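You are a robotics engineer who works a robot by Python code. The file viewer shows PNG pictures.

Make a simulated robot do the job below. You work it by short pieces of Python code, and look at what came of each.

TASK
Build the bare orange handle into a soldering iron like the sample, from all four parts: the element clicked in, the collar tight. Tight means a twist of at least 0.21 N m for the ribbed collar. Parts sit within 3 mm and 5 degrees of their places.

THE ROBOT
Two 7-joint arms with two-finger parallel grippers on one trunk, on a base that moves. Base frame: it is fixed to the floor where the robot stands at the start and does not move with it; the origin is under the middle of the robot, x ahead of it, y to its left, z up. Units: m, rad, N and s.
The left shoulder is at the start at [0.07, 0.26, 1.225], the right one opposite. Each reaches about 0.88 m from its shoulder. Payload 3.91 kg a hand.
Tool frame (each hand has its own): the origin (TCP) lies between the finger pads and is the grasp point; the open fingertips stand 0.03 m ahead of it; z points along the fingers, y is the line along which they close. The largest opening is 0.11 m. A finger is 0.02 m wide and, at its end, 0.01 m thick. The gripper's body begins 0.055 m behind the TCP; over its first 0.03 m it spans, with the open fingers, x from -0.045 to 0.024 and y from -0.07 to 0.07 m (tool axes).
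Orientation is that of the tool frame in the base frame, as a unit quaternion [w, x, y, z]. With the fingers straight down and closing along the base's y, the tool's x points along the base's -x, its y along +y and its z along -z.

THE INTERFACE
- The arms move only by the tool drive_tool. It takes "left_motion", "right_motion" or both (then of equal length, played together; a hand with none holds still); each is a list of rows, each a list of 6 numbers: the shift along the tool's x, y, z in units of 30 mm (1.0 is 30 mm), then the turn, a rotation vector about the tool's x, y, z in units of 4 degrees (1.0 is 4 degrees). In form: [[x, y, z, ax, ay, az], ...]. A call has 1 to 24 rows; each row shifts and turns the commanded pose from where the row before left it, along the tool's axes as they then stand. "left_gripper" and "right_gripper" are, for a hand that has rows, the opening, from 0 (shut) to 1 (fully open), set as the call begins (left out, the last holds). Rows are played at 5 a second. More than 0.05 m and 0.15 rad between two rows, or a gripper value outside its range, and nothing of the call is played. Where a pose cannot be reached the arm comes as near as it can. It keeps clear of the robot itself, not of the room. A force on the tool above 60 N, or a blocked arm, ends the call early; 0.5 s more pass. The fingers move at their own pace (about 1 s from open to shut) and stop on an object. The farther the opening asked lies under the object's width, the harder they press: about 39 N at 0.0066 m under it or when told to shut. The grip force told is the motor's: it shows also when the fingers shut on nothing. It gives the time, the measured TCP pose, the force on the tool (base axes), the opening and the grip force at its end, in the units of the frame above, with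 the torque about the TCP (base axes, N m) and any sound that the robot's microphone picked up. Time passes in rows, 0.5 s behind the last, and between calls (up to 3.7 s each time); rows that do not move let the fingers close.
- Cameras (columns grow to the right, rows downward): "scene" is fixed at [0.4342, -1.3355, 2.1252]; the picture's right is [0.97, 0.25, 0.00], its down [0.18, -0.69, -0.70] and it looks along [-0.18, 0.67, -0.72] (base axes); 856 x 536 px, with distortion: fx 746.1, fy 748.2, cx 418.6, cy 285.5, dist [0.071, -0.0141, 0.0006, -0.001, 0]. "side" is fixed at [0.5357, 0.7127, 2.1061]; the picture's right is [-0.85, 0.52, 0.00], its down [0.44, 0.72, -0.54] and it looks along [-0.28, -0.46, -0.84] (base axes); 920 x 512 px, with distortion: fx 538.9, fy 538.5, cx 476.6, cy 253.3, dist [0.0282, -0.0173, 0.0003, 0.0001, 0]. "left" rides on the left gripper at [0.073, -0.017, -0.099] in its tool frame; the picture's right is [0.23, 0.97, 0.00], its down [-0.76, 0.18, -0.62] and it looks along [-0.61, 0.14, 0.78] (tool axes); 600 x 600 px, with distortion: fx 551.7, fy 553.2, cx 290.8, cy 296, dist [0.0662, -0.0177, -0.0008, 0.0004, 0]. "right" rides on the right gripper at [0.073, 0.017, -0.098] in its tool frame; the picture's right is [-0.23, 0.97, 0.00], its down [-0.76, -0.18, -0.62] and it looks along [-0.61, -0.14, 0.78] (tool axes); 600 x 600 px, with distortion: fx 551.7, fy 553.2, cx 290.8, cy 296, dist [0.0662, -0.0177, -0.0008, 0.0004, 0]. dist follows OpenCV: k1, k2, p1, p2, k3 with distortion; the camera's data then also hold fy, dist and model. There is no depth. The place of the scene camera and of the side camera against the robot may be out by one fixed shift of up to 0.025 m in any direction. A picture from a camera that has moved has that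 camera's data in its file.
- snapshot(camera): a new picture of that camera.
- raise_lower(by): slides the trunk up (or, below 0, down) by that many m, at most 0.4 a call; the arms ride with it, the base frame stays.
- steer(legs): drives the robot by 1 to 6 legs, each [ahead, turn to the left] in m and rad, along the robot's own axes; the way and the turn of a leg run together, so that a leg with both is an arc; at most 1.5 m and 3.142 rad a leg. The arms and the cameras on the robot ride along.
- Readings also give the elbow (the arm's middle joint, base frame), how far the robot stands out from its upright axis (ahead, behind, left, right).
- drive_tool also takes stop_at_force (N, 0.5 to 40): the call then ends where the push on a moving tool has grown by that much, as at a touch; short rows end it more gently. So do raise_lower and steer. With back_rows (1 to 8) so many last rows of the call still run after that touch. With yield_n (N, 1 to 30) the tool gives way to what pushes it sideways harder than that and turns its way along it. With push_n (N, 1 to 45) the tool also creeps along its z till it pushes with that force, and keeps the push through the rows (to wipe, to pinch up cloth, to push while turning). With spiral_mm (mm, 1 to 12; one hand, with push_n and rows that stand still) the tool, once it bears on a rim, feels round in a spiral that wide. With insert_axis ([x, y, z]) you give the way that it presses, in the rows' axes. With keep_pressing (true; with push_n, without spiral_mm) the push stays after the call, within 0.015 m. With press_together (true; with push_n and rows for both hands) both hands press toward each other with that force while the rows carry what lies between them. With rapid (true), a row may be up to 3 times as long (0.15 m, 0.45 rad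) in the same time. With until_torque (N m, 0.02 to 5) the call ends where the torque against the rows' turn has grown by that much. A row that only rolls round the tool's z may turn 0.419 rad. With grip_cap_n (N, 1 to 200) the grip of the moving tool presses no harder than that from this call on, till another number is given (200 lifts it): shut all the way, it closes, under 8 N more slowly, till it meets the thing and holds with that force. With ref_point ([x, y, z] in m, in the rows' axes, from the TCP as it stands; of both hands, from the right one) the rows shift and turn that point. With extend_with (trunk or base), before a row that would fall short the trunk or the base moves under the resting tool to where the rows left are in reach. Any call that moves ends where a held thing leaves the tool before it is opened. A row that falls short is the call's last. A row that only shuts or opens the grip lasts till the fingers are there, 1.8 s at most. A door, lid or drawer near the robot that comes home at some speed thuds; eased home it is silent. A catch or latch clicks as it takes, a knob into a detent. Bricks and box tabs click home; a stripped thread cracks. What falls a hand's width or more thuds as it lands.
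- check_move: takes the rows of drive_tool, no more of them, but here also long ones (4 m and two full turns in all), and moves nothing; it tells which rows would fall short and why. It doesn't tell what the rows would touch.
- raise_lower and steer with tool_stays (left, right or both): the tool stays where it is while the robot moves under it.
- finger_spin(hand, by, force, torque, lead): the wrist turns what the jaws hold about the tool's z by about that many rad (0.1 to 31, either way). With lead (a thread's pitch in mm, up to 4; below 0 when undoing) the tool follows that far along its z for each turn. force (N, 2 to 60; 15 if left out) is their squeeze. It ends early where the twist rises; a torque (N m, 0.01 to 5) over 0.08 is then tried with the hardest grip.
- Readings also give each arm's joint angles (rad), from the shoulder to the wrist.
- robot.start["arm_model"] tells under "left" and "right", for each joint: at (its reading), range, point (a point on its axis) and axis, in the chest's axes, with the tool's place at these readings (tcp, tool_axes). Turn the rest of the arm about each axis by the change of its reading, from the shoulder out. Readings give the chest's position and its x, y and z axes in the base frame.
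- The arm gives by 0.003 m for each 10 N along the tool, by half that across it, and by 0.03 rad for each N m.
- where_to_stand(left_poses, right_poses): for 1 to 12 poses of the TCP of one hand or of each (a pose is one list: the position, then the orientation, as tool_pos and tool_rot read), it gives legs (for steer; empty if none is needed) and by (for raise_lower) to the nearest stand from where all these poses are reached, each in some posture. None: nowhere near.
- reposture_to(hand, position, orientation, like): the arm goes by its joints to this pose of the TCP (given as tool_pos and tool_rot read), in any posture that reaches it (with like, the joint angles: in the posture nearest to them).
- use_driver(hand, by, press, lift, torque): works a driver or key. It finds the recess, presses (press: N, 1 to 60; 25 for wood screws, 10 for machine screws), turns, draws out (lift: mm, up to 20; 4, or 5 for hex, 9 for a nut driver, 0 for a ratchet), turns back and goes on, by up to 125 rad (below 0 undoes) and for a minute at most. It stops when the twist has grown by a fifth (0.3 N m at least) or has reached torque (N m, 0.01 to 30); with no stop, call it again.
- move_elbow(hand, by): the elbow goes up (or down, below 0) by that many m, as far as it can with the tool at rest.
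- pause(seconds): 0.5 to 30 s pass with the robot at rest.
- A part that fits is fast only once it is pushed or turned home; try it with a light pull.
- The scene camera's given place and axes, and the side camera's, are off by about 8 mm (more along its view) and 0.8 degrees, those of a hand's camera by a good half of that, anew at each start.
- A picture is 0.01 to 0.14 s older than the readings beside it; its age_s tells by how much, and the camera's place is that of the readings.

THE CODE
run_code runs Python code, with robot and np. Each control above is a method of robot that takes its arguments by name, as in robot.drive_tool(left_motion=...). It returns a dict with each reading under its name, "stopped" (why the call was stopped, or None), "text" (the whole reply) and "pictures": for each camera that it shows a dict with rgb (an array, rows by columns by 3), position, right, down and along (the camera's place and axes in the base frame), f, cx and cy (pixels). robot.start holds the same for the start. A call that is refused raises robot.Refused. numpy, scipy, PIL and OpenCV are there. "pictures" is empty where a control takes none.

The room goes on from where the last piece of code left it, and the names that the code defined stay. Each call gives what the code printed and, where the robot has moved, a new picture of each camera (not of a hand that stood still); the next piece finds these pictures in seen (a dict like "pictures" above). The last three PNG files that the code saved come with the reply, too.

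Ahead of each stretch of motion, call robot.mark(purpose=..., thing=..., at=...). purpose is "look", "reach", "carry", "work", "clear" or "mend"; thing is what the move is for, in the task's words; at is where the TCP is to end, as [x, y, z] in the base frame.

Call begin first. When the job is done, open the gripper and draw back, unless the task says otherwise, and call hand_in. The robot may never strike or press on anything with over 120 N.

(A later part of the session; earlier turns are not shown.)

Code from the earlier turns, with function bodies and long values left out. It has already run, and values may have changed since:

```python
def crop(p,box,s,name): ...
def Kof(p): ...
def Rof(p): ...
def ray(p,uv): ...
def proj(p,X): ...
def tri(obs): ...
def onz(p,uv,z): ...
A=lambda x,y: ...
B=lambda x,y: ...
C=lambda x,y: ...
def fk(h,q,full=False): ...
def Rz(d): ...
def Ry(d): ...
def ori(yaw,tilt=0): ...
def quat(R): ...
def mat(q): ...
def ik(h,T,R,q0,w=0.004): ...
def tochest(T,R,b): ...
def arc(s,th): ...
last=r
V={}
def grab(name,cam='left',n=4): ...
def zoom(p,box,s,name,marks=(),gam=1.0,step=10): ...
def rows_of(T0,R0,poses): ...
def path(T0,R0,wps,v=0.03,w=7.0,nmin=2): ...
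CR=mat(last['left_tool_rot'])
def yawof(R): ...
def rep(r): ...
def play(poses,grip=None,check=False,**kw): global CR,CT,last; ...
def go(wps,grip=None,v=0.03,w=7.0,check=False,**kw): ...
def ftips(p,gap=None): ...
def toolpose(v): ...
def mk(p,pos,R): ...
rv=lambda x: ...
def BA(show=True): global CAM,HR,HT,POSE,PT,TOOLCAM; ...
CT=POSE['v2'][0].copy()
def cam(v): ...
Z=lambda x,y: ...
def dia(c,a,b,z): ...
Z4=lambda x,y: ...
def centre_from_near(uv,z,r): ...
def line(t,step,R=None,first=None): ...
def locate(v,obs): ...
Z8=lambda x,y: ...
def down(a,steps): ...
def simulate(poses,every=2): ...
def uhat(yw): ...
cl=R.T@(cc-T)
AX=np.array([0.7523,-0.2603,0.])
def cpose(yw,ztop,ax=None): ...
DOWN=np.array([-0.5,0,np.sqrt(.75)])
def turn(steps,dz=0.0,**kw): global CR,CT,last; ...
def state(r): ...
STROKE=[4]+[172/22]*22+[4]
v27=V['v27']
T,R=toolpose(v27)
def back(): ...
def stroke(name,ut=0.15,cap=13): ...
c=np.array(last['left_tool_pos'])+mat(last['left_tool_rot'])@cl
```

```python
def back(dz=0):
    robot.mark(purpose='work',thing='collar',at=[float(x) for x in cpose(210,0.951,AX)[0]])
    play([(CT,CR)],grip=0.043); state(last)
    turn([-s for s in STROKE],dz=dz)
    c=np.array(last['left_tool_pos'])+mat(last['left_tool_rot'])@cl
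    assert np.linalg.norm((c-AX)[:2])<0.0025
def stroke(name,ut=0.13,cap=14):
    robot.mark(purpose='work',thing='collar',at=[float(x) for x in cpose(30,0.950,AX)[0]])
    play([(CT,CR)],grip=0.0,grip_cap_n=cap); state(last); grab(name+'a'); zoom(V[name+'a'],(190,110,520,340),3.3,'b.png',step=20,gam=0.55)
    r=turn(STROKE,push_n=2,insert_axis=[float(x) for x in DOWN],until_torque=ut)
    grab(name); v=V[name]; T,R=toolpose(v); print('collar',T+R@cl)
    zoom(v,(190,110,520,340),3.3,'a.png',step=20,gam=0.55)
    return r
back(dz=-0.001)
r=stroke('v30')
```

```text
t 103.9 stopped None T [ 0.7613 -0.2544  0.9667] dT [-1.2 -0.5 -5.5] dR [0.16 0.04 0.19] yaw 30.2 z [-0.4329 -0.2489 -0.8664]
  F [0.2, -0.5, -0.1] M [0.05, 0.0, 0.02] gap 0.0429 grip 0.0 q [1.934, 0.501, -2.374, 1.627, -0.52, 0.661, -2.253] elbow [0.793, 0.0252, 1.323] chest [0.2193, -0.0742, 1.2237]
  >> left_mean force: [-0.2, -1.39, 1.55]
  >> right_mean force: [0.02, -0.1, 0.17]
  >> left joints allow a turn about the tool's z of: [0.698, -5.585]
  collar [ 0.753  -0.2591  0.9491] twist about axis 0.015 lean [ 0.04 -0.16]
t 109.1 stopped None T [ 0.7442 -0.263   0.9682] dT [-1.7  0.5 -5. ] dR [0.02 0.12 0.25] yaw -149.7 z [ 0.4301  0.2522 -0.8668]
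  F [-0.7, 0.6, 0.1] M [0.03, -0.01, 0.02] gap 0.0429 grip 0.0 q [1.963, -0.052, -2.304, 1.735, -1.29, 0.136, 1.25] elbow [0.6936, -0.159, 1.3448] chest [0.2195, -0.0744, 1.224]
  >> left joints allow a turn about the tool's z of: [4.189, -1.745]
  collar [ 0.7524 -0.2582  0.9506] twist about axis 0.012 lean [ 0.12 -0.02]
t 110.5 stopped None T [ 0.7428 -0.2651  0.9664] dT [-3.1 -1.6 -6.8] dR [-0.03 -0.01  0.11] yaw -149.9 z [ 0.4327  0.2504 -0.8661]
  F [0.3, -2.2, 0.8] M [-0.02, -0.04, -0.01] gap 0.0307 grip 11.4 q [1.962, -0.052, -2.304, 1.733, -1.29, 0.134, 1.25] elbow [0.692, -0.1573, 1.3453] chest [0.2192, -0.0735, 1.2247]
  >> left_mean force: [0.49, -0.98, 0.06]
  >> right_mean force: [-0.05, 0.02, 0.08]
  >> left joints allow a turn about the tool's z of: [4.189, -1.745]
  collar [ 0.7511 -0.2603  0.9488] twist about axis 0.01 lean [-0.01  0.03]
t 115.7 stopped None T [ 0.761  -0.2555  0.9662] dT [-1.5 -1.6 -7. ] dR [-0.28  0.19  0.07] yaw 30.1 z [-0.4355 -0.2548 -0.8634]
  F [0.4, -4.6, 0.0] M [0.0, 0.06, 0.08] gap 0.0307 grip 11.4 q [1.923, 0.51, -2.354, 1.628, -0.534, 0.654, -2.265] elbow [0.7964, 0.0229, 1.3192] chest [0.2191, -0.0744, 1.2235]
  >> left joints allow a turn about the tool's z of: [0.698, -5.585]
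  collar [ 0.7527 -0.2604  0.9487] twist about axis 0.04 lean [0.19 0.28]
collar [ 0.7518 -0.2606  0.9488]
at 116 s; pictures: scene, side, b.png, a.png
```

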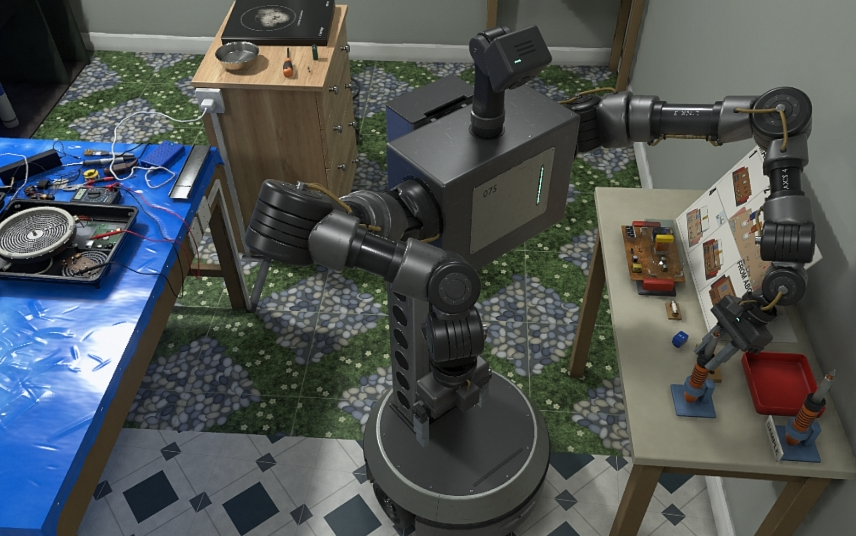

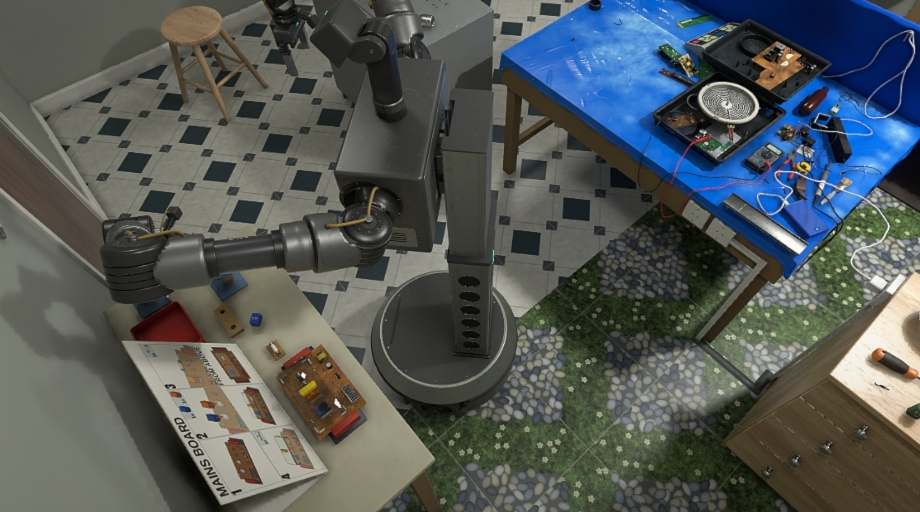

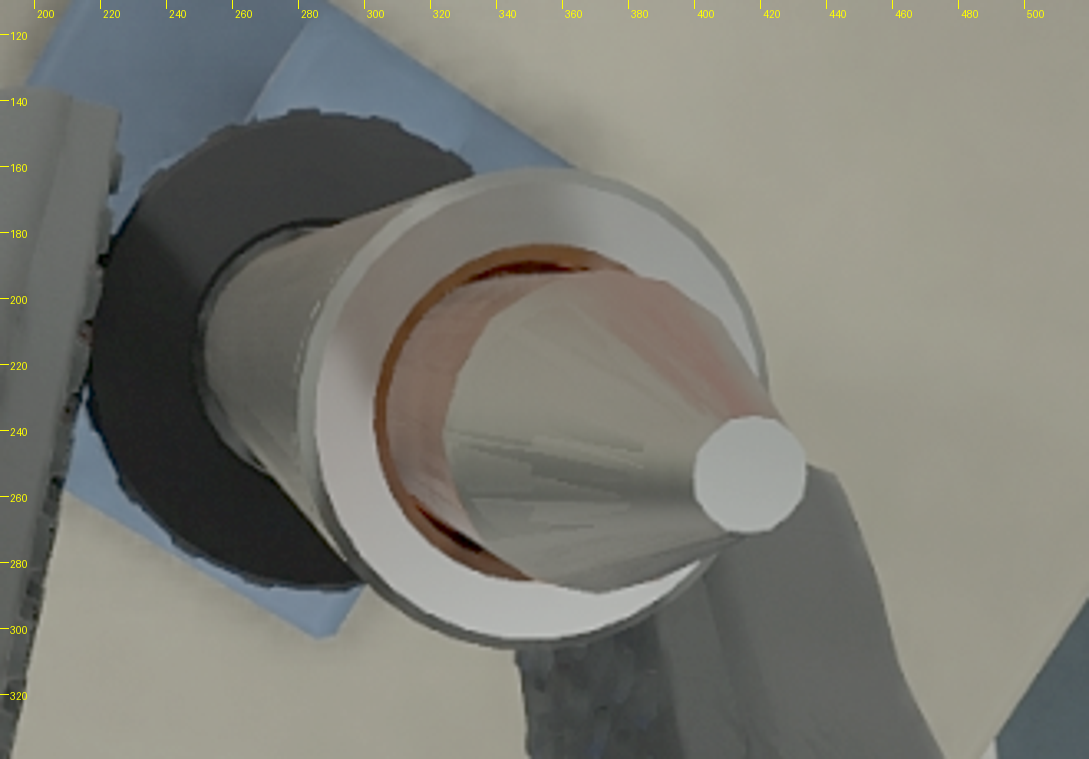

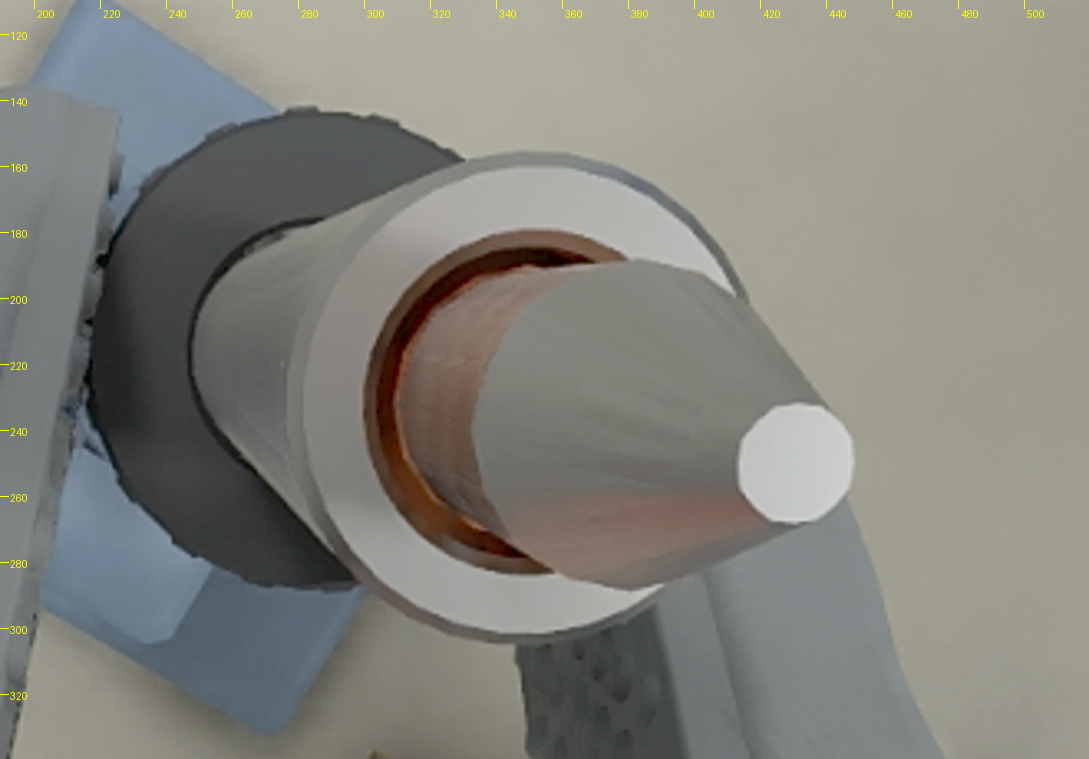

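```python
robot.mark(purpose='work',thing='collar',at=[float(x) for x in cpose(0,0.9487,AX)[0]])
r=turn([3]*10,push_n=2,insert_axis=[float(x) for x in DOWN],until_torque=0.15)
grab('v31'); zoom(V['v31'],(190,110,520,340),3.3,'a.png',step=20,gam=0.55)
grab('s31','scene'); zoom(V['s31'],(660,300,850,450),6,'b.png',gam=0.7)
```

```text
t 118.1 stopped None T [ 0.761  -0.2597  0.9662] dT [-2.8 -1.  -7. ] dR [-0.03 -0.09 -0.11] yaw -0.1 z [-0.4986  0.0005 -0.8668]
  F [1.9, -1.5, 1.4] M [-0.14, 0.02, 0.0] gap 0.0308 grip 11.9 q [1.946, 0.269, -2.541, 1.419, -0.529, 0.972, -2.742] elbow [0.7658, -0.0543, 1.3337] chest [0.22, -0.0731, 1.2241]
  >> left joints allow a turn about the tool's z of: [0.175, -6.283]
  collar [ 0.7515 -0.2597  0.9486] twist about axis -0.014 lean [-0.09  0.03]
at 118 s; pictures: scene, left, side, a.png, b.png
```

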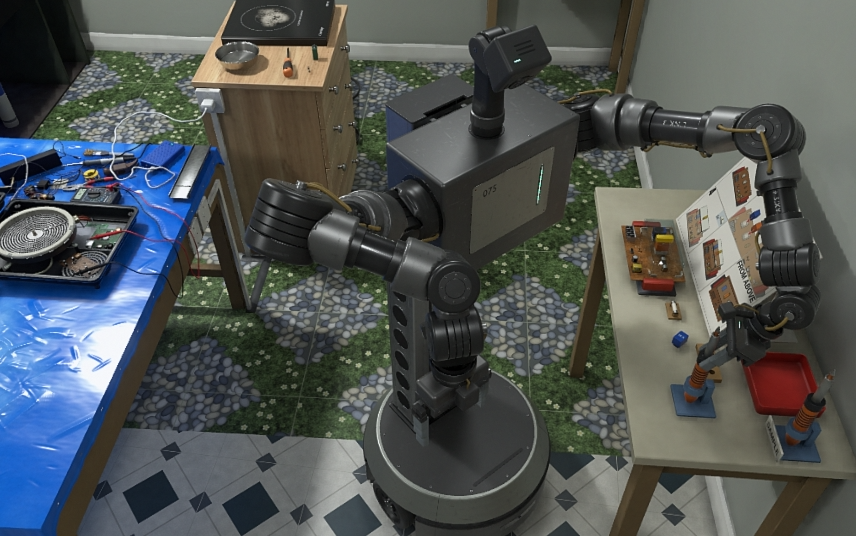

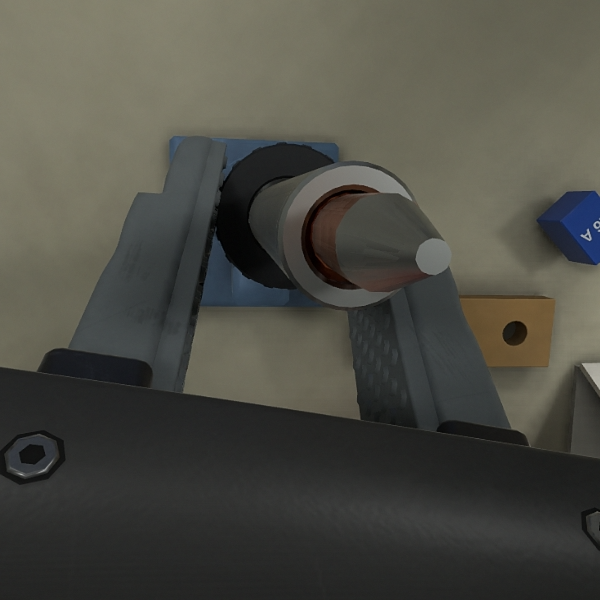

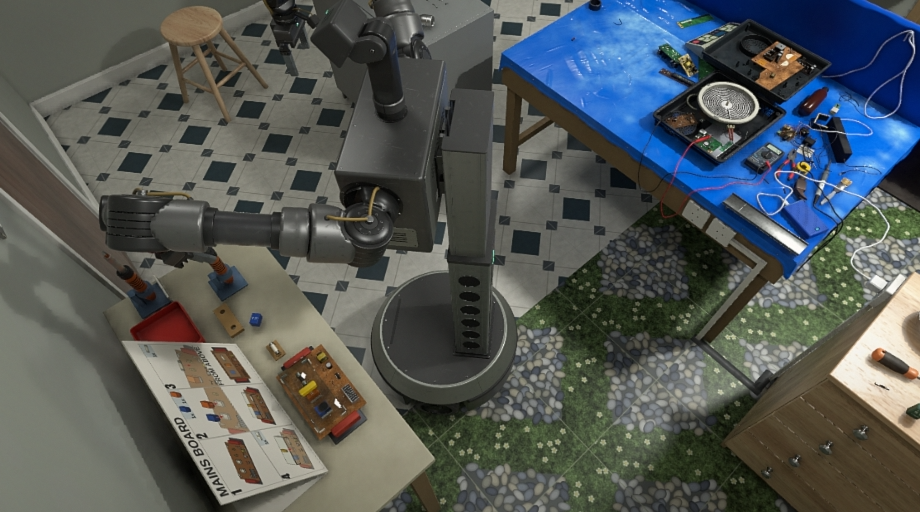

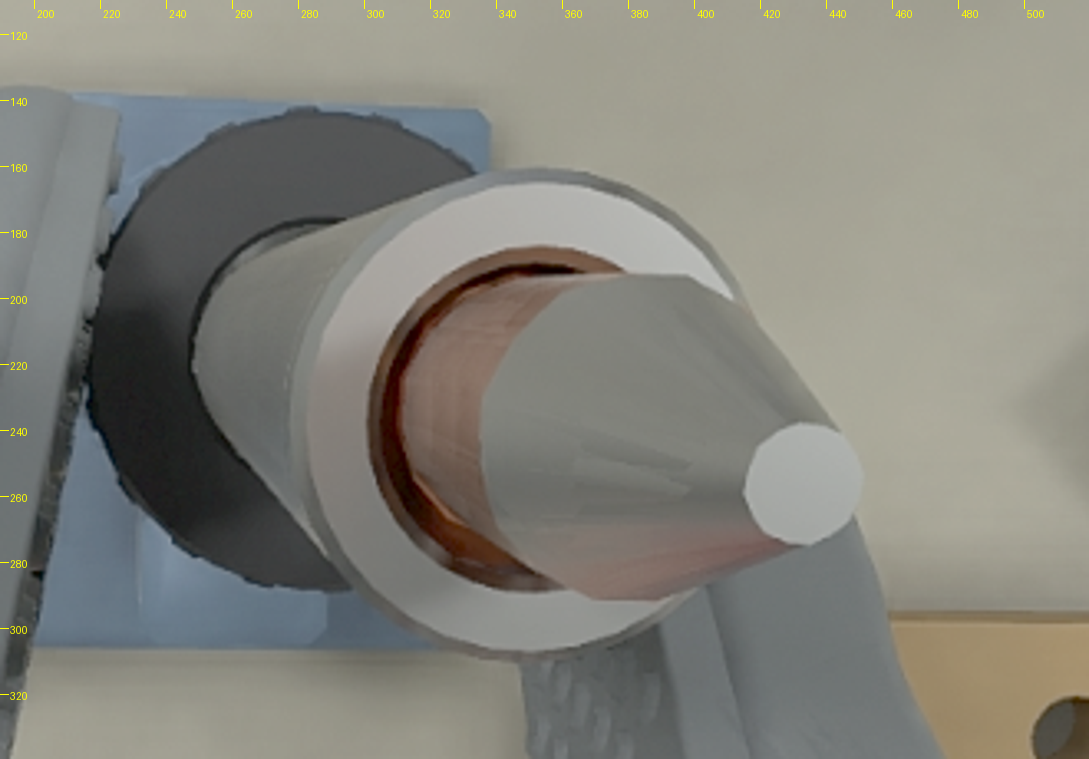

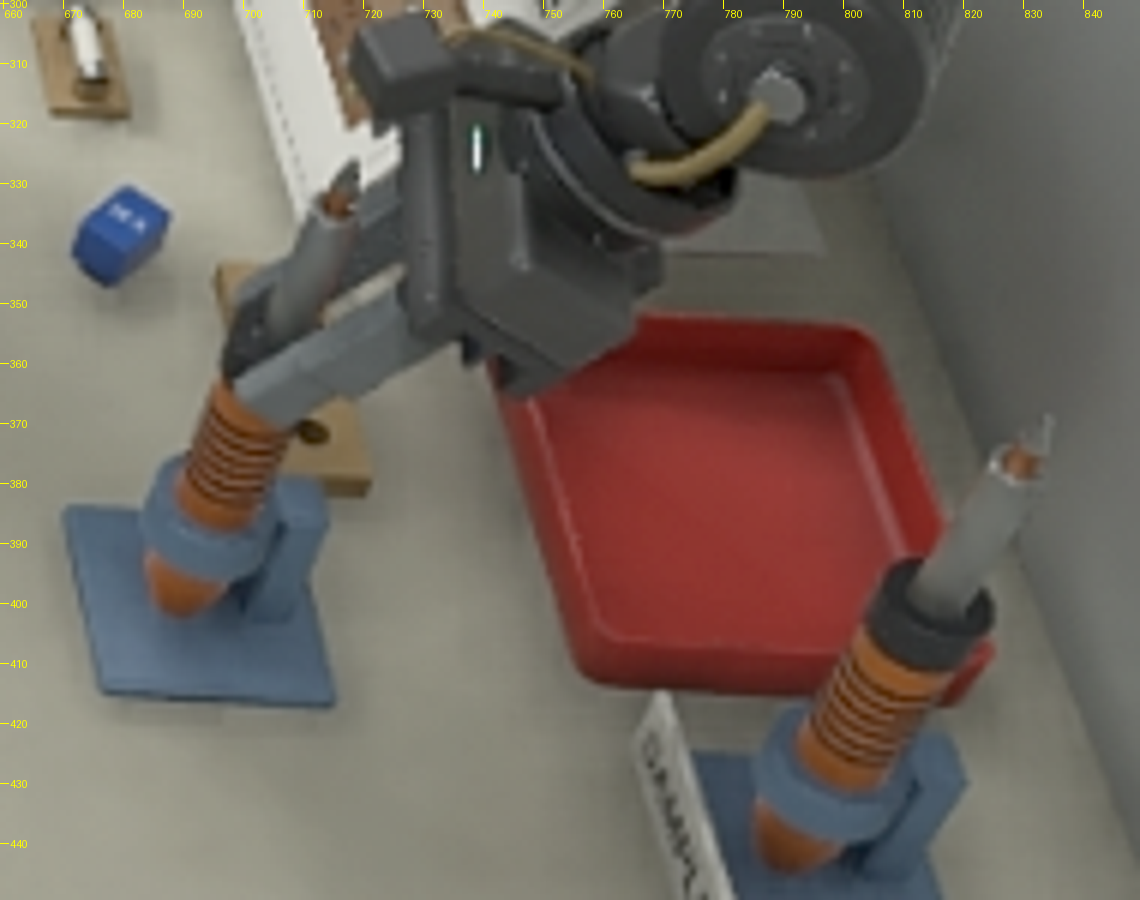

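```python
robot.mark(purpose='work',thing='collar',at=[float(x) for x in cpose(180,0.9495,AX)[0]])
play([(CT,CR)],grip=0.043); state(last)
turn([-s for s in STROKE],dz=-0.0015)
c=np.array(last['left_tool_pos'])+mat(last['left_tool_rot'])@cl
assert np.linalg.norm((c-AX)[:2])<0.0028
robot.mark(purpose='work',thing='collar',at=[float(x) for x in cpose(12,0.9487,AX)[0]])
play([(CT,CR)],grip=0.0,grip_cap_n=14); state(last); grab('v32a'); zoom(V['v32a'],(190,110,520,340),3.3,'b.png',step=20,gam=0.55)
r=turn([4]+[7.3]*22+[4],push_n=2,insert_axis=[float(x) for x in DOWN],until_torque=0.14)
grab('v32'); zoom(V['v32'],(190,110,520,340),3.3,'a.png',step=20,gam=0.55)
```

```text
t 118.8 stopped None T [ 0.7615 -0.2592  0.966 ] dT [-2.3 -0.5 -7.2] dR [ 0.05 -0.09 -0.25] yaw -0.3 z [-0.4986  0.003  -0.8668]
  F [0.9, -0.4, 0.8] M [0.01, -0.01, 0.02] gap 0.0427 grip 0.1 q [1.946, 0.271, -2.543, 1.422, -0.527, 0.97, -2.742] elbow [0.7637, -0.056, 1.3355] chest [0.2203, -0.0729, 1.224]
  >> left_mean force: [-0.05, -0.96, 0.87]
  >> right_mean force: [0.18, 0.09, -0.09]
  >> left joints allow a turn about the tool's z of: [0.175, -6.283]
  collar [ 0.752  -0.2591  0.9484] twist about axis 0.016 lean [-0.09 -0.05]
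t 124.1 stopped None T [ 0.7428 -0.2578  0.9678] dT [-1.9  0.9 -6.9] dR [-0.19 -0.27 -0.17] yaw 179.8 z [ 0.5041 -0.0044 -0.8637]
  F [-0.1, 0.7, 0.4] M [0.02, -0.03, 0.03] gap 0.0427 grip 0.1 q [1.95, 0.089, -2.22, 1.983, -1.279, -0.213, 0.906] elbow [0.7255, -0.1187, 1.3481] chest [0.2198, -0.0724, 1.2244]
  >> left joints allow a turn about the tool's z of: [3.84, -2.094]
  collar [ 0.7524 -0.2579  0.9503] twist about axis 0.023 lean [-0.27  0.19]
t 125.5 stopped None T [ 0.743  -0.2587  0.9664] dT [-1.7 -0.  -8.3] dR [-0.25 -0.13  0.05] yaw -179.9 z [ 0.5019 -0.0033 -0.8649]
  F [2.1, -2.9, 0.1] M [0.03, 0.05, -0.07] gap 0.0304 grip 11.1 q [1.95, 0.087, -2.217, 1.976, -1.281, -0.209, 0.908] elbow [0.7242, -0.1171, 1.3464] chest [0.219, -0.0746, 1.225]
  >> left_mean force: [0.15, -2.2, 0.14]
  >> right_mean force: [-0.1, -0.23, 0.28]
  >> left joints allow a turn about the tool's z of: [3.84, -2.094]
  collar [ 0.7526 -0.2588  0.9488] twist about axis -0.042 lean [-0.13  0.25]
t 130.7 stopped None T [ 0.7616 -0.2578  0.9649] dT [-2.  -1.  -9.8] dR [-0.11 -0.07  0.16] yaw 11.6 z [-0.4889 -0.1018 -0.8664]
  F [0.9, -5.1, 0.7] M [0.02, 0.01, 0.08] gap 0.0304 grip 11.8 q [1.894, 0.403, -2.344, 1.477, -0.693, 0.833, -2.641] elbow [0.7862, -0.0177, 1.3159] chest [0.2189, -0.0744, 1.225]
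  >> left joints allow a turn about the tool's z of: [0.524, -5.934]
  collar [ 0.7523 -0.2597  0.9473] twist about axis 0.031 lean [-0.07  0.11]
at 131 s; pictures: scene, left, side, b.png, a.png
```

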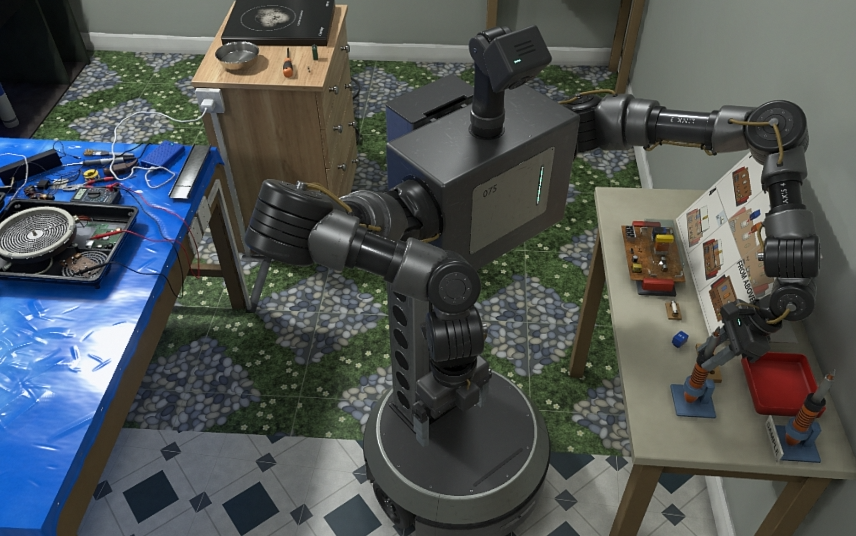

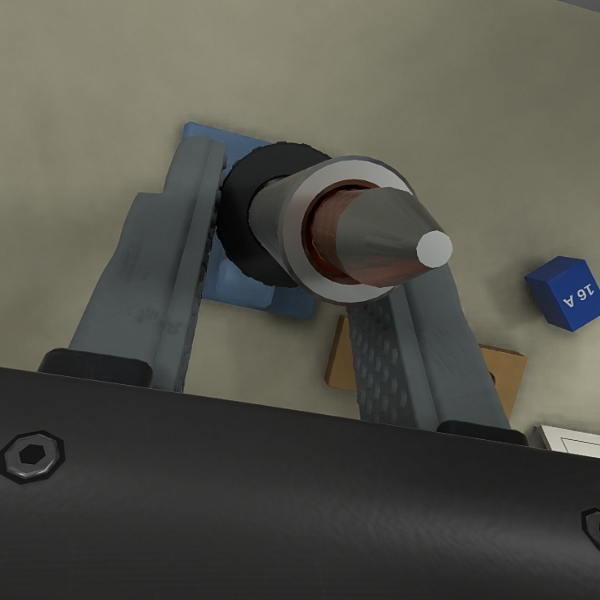

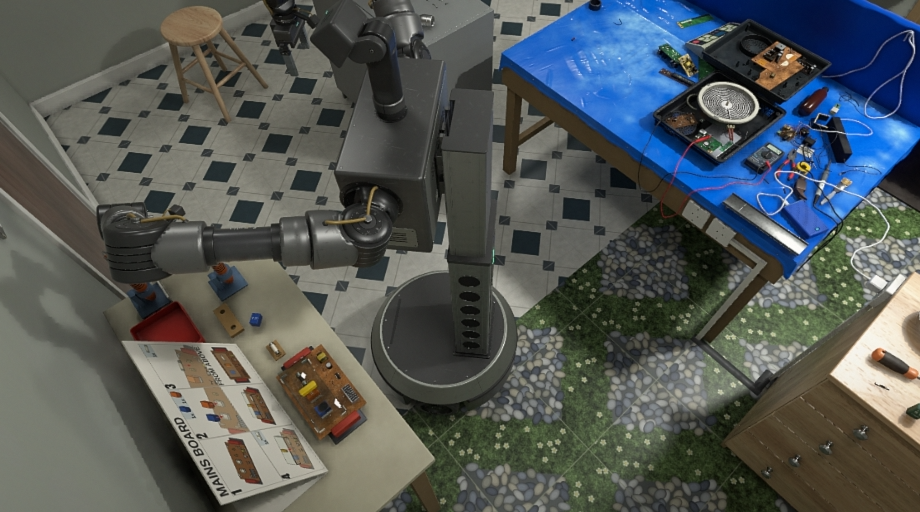

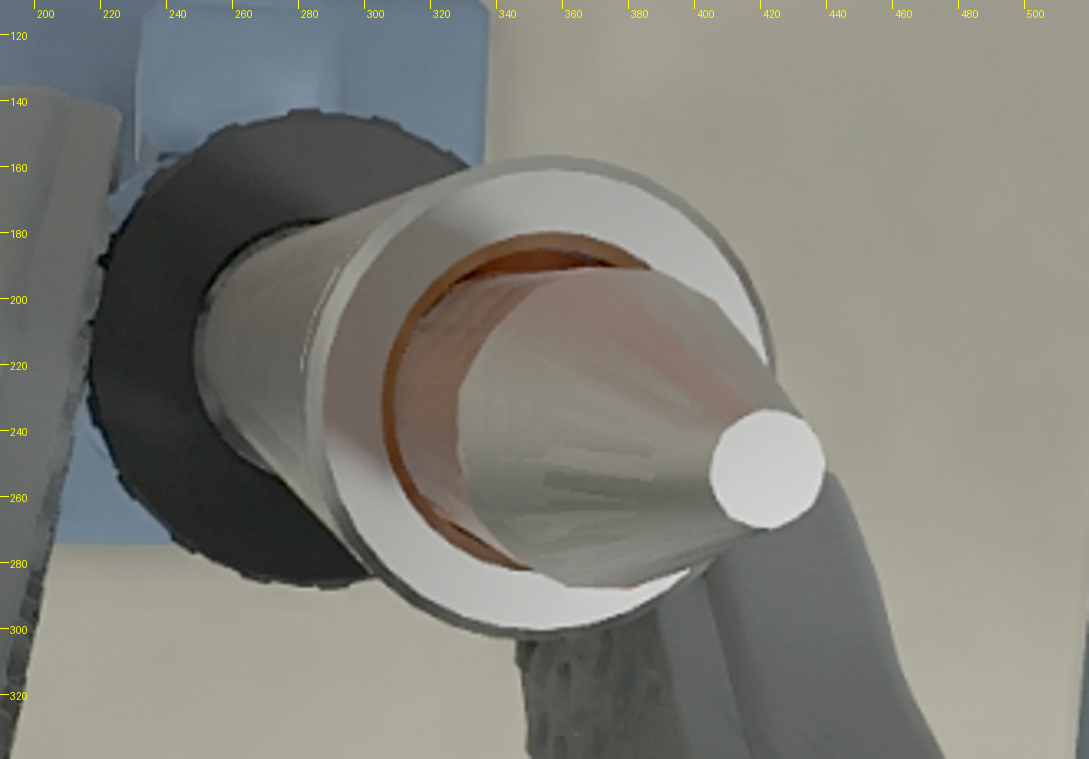

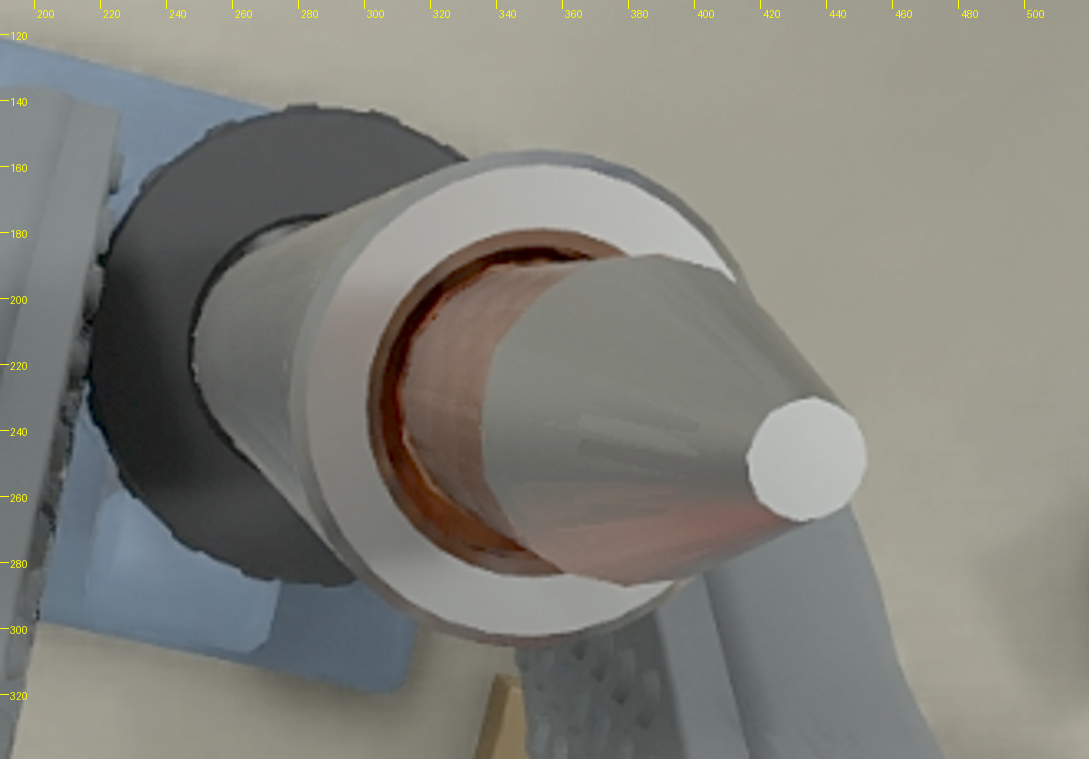

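```python
robot.mark(purpose='work',thing='collar',at=[float(x) for x in cpose(205,0.9495,AX)[0]])
play([(CT,CR)],grip=0.043); state(last)
CT[2]=last['left_tool_pos'][2]
c0=CT+CR@cl; st=np.cumsum([4]+[8.45]*22+[4]); sh=np.array([0.0003,-0.0008,0.0015])
play([(c0+sh*a/st[-1]-Rz(a)@CR@cl,Rz(a)@CR) for a in st]); state(last)
c=np.array(last['left_tool_pos'])+mat(last['left_tool_rot'])@cl
assert np.linalg.norm((c-AX)[:2])<0.0028
robot.mark(purpose='work',thing='collar',at=[float(x) for x in cpose(25,0.948,AX)[0]])
play([(CT,CR)],grip=0.0,grip_cap_n=14); state(last); grab('v33a'); zoom(V['v33a'],(190,110,520,340),3.3,'b.png',step=20,gam=0.55)
r=turn(STROKE,push_n=2,insert_axis=[float(x) for x in DOWN],until_torque=0.14)
grab('v33'); zoom(V['v33'],(190,110,520,340),3.3,'a.png',step=20,gam=0.55)
```

```text
t 132.2 stopped None T [ 0.7617 -0.2577  0.9648] dT [-1.9 -0.9 -9.9] dR [-0.14 -0.07  0.05] yaw 11.4 z [-0.489  -0.1013 -0.8664]
  F [-0.4, 1.0, -0.2] M [0.0, -0.01, 0.02] gap 0.0429 grip 0.1 q [1.894, 0.4, -2.344, 1.473, -0.693, 0.833, -2.642] elbow [0.7846, -0.0177, 1.3174] chest [0.2188, -0.0725, 1.2225]
  >> left_mean force: [0.19, -0.99, 0.04]
  >> right_mean force: [0.13, 0.07, 0.0]
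  >> left joints allow a turn about the tool's z of: [0.524, -5.934]
  collar [ 0.7524 -0.2596  0.9472] twist about axis 0.03 lean [-0.07  0.14]
t 137.4 stopped None T [ 0.7437 -0.2635  0.9673] dT [-2.2  0.1  1. ] dR [0.39 0.02 0.05] yaw -154.7 z [ 0.4516  0.2199 -0.8647]
  F [-0.3, -0.2, -1.1] M [0.02, -0.02, 0.01] gap 0.0429 grip 0.0 q [1.953, -0.03, -2.274, 1.77, -1.309, 0.075, 1.196] elbow [0.6992, -0.1539, 1.3467] chest [0.2189, -0.0726, 1.2227]
  >> left joints allow a turn about the tool's z of: [4.189, -1.745]
  collar [ 0.7523 -0.2593  0.9497] twist about axis 0.01 lean [ 0.02 -0.39]
t 138.7 stopped None T [ 0.744  -0.2647  0.966 ] dT [-1.9 -1.1 -0.3] dR [-0.37  0.11  0.08] yaw -154.6 z [ 0.4501  0.2087 -0.8682]
  F [0.9, -2.2, 0.2] M [0.02, -0.04, 0.01] gap 0.0318 grip 11.1 q [1.962, -0.033, -2.288, 1.777, -1.288, 0.075, 1.206] elbow [0.6939, -0.154, 1.3489] chest [0.2209, -0.0745, 1.2231]
  >> left_mean force: [0.5, -1.32, -0.29]
  >> right_mean force: [0.1, 0.25, 0.15]
  >> left joints allow a turn about the tool's z of: [4.189, -1.745]
  collar [ 0.7526 -0.2607  0.9484] twist about axis 0.032 lean [0.11 0.37]
t 144.2 stopped None T [ 0.7619 -0.2552  0.9654] dT [-1.3  0.2 -0.9] dR [-0.17 -0.2   0.25] yaw 25.5 z [-0.4481 -0.2183 -0.8669]
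  F [4.2, -1.5, 0.7] M [0.03, -0.03, -0.01] gap 0.0309 grip 11.4 q [1.92, 0.483, -2.358, 1.593, -0.564, 0.695, -2.353] elbow [0.7941, 0.0161, 1.3209] chest [0.2208, -0.0732, 1.2232]
  >> left joints allow a turn about the tool's z of: [0.698, -5.585]
  collar [ 0.7533 -0.2594  0.9478] twist about axis -0.04 lean [-0.2   0.17]
at 144 s; pictures: scene, left, side, b.png, a.png
```

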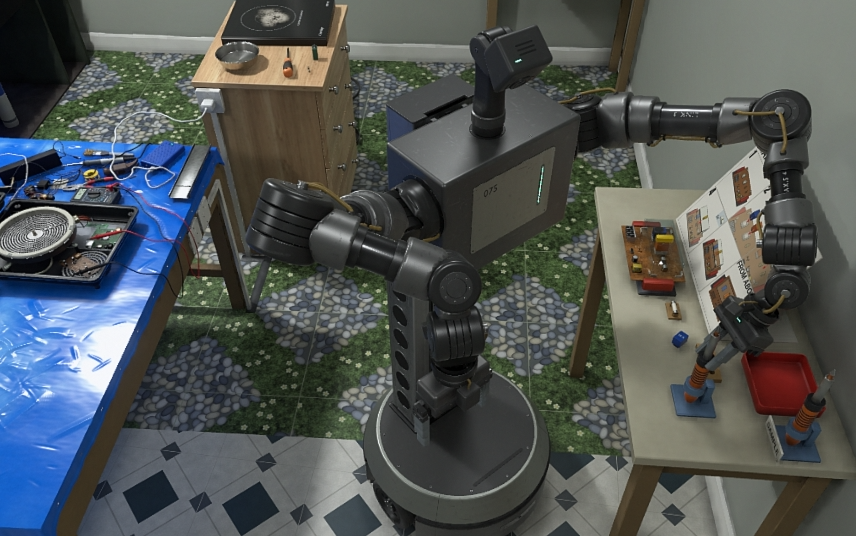

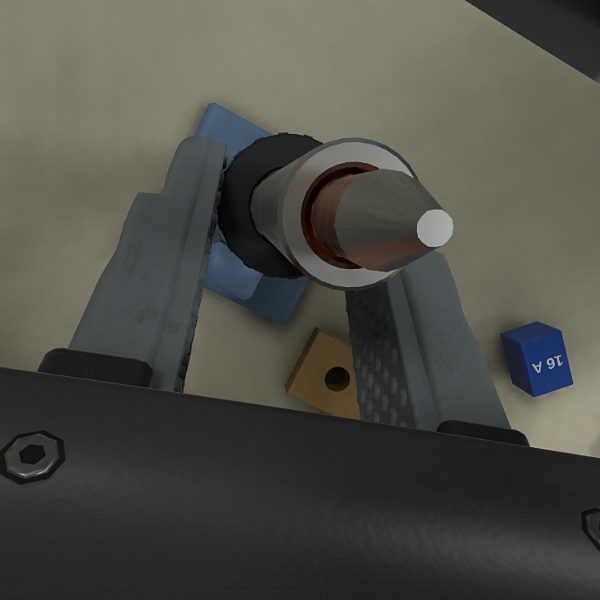

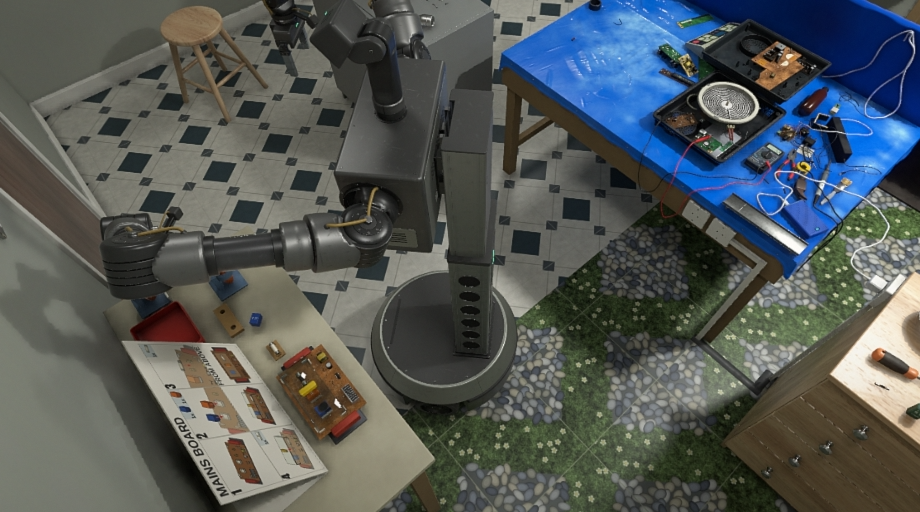

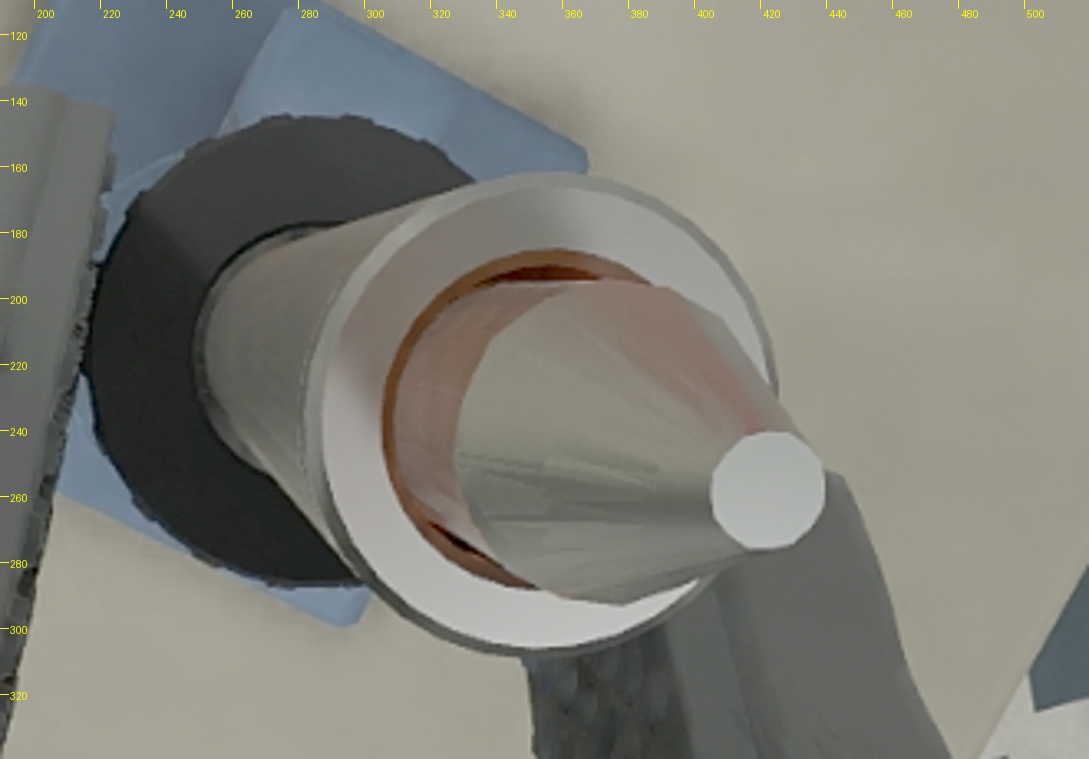

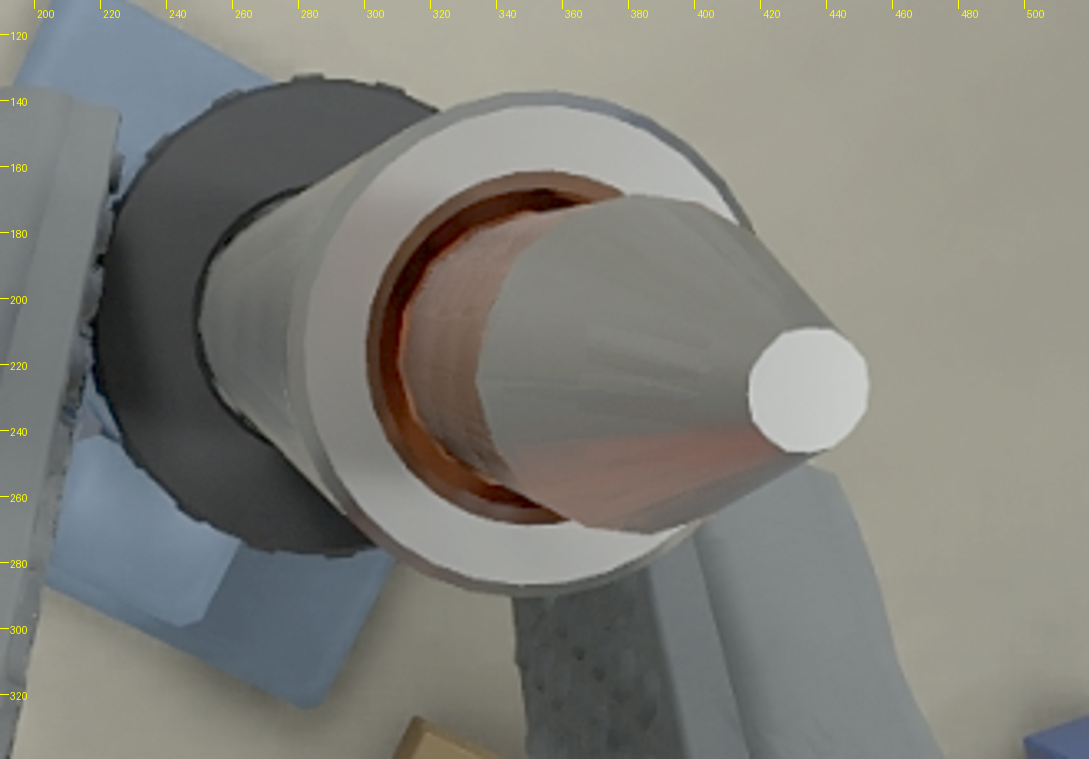

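```python
Y=lambda x,y:(190+x/3.3-.5,110+y/3.3-.5)
M={'v25':(0,(317,118),(312,592),(515,194),(490,636)),'v26':(180,(312,120),(312,594),(493,187),(490,637)),'v28':(360,(310,113),(318,586),(497,174),(497,632)),'v29':(540,(300,115),(320,592),(512,176),(497,648)),'v30':(720,(303,106),(325,590),(535,151),(525,644)),'v32':(918,(302,103),(330,586),(545,149),(525,646)),'v33':(1098,(310,73),(335,558),(545,90),(530,598))}
ref=None
for n,(ang,a,b,c_,d_) in M.items():
    c=cam(V[n]); zc=c['position'][2]
    sc_=dia(c,Y(*a),Y(*b),zc-0.1); ss=dia(c,Y(*c_),Y(*d_),zc-0.1)
    if ref is None: ref=(sc_*127.7,ss*66.4)
    print(n,ang,round(zc,4),round(ref[0]/sc_,1),round(ref[1]/ss,1),round(ref[0]/sc_-ref[1]/ss,1))
grab('s33','scene',n=8); zoom(V['s33'],(680,315,740,395),13,'a.png',gam=0.7); zoom(V['s33'],(785,360,845,440),13,'b.png',gam=0.7)
```

```text
v25 0 1.0825 127.7 66.4 61.3
v26 180 1.0825 127.7 65.4 62.3
v28 360 1.0806 128.2 64.3 63.8
v29 540 1.0783 126.9 62.3 64.6
v30 720 1.0766 125.2 59.7 65.4
v32 918 1.0754 125.4 59.2 66.2
v33 1098 1.0762 125.7 58.6 67.1
at 144 s; pictures: a.png, b.png
```

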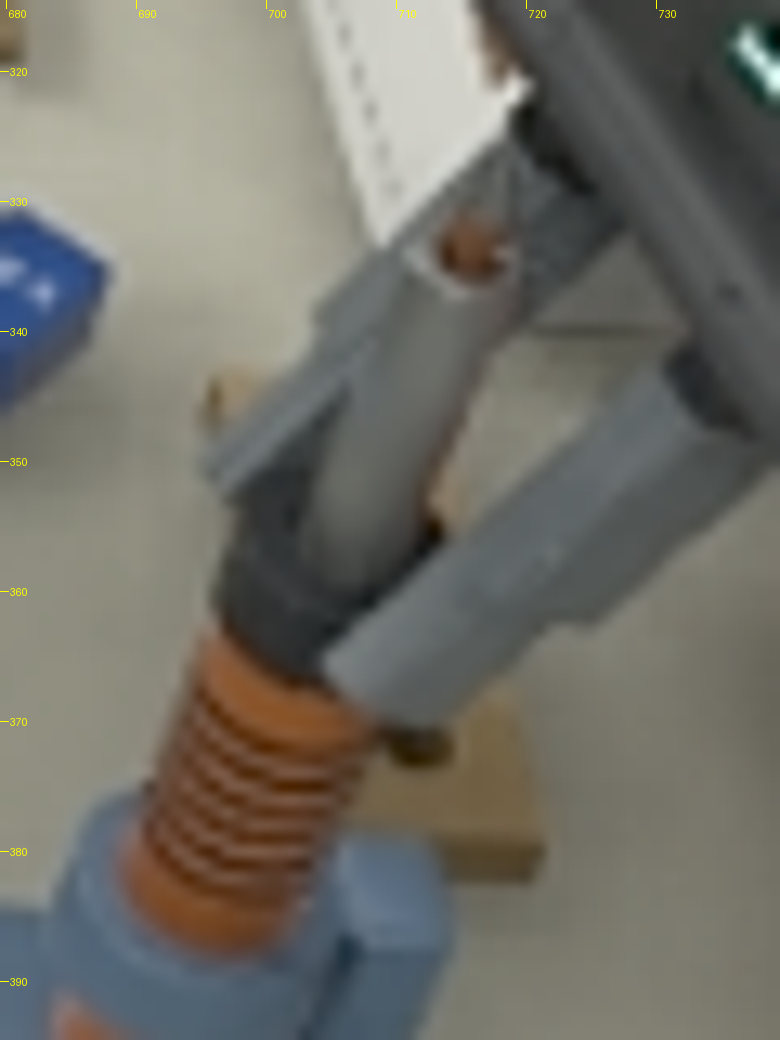

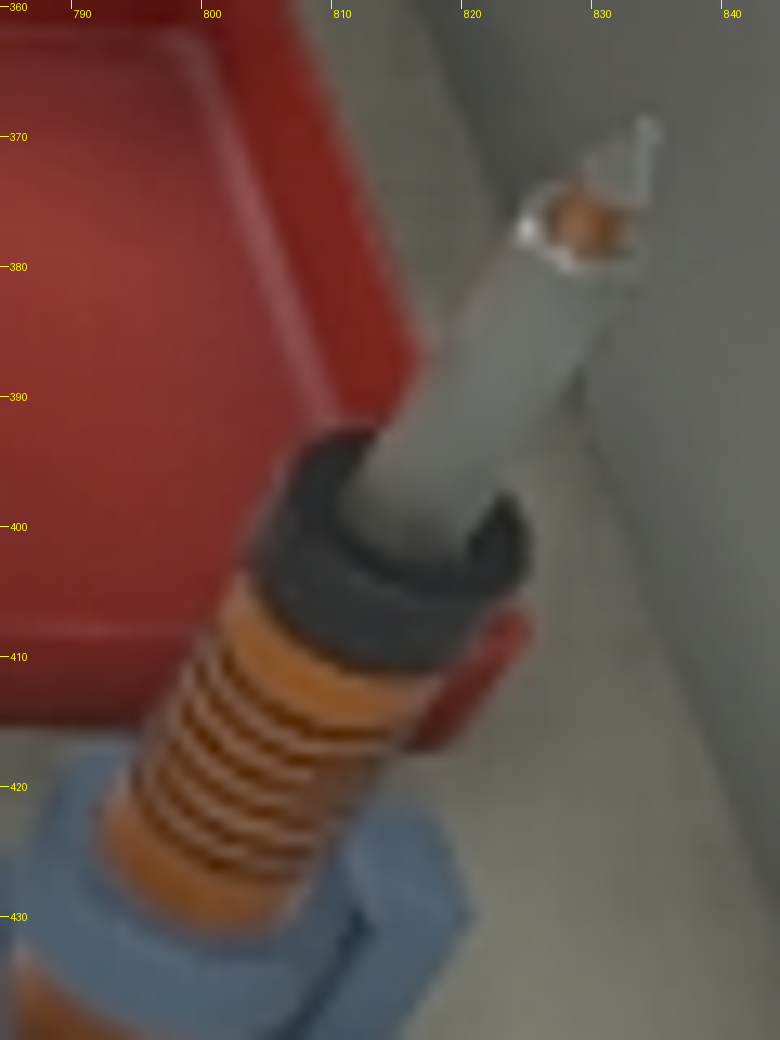

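```python
robot.mark(purpose='work',thing='collar',at=[float(x) for x in cpose(205,0.9485,AX)[0]])
play([(CT,CR)],grip=0.043); state(last)
grab('v34'); T,R=toolpose(V['v34']); cm=T+R@cl; print(cm)
c0=CT+CR@cl; st=np.cumsum(STROKE); sh=np.clip((np.array([0.7521,-0.2603,0])-cm)*0.6,-0.001,0.001); sh[2]=0.0005
play([(c0+sh*a/st[-1]-Rz(a)@CR@cl,Rz(a)@CR) for a in st]); state(last)
grab('v35'); T,R=toolpose(V['v35']); print(T+R@cl); zoom(V['v35'],(190,110,520,340),3.3,'a.png',step=20,gam=0.55)
```

```text
t 145.7 stopped None T [ 0.762  -0.2555  0.9653] dT [-1.2 -0.1 -1. ] dR [-0.17 -0.2   0.25] yaw 25.5 z [-0.4481 -0.2183 -0.8669]
  F [-0.5, -0.5, -0.2] M [-0.02, 0.02, -0.03] gap 0.0425 grip 0.1 q [1.918, 0.482, -2.36, 1.587, -0.564, 0.7, -2.354] elbow [0.7908, 0.0135, 1.3189] chest [0.2198, -0.0725, 1.2239]
  >> left_mean force: [-0.39, -0.05, 0.19]
  >> right_mean force: [-0.27, -0.04, 0.11]
  >> left joints allow a turn about the tool's z of: [0.698, -5.76]
  collar [ 0.7534 -0.2597  0.9477] twist about axis -0.032 lean [-0.2   0.17]
[ 0.7531 -0.2599  0.9482]
t 150.8 stopped None T [ 0.7422 -0.2638  0.966 ] dT [-3.1  0.  -0.8] dR [0.01 0.05 0.07] yaw -154.6 z [ 0.451   0.2144 -0.8664]
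  F [-0.2, 0.5, -0.3] M [0.0, 0.02, -0.01] gap 0.0425 grip 0.0 q [1.95, -0.028, -2.269, 1.77, -1.312, 0.07, 1.201] elbow [0.697, -0.1546, 1.3454] chest [0.2202, -0.0725, 1.2238]
  >> left joints allow a turn about the tool's z of: [4.189, -1.745]
  collar [ 0.7508 -0.2597  0.9484] twist about axis -0.015 lean [ 0.05 -0.01]
[ 0.7512 -0.2603  0.9485]
at 151 s; pictures: scene, left, side, a.png
```

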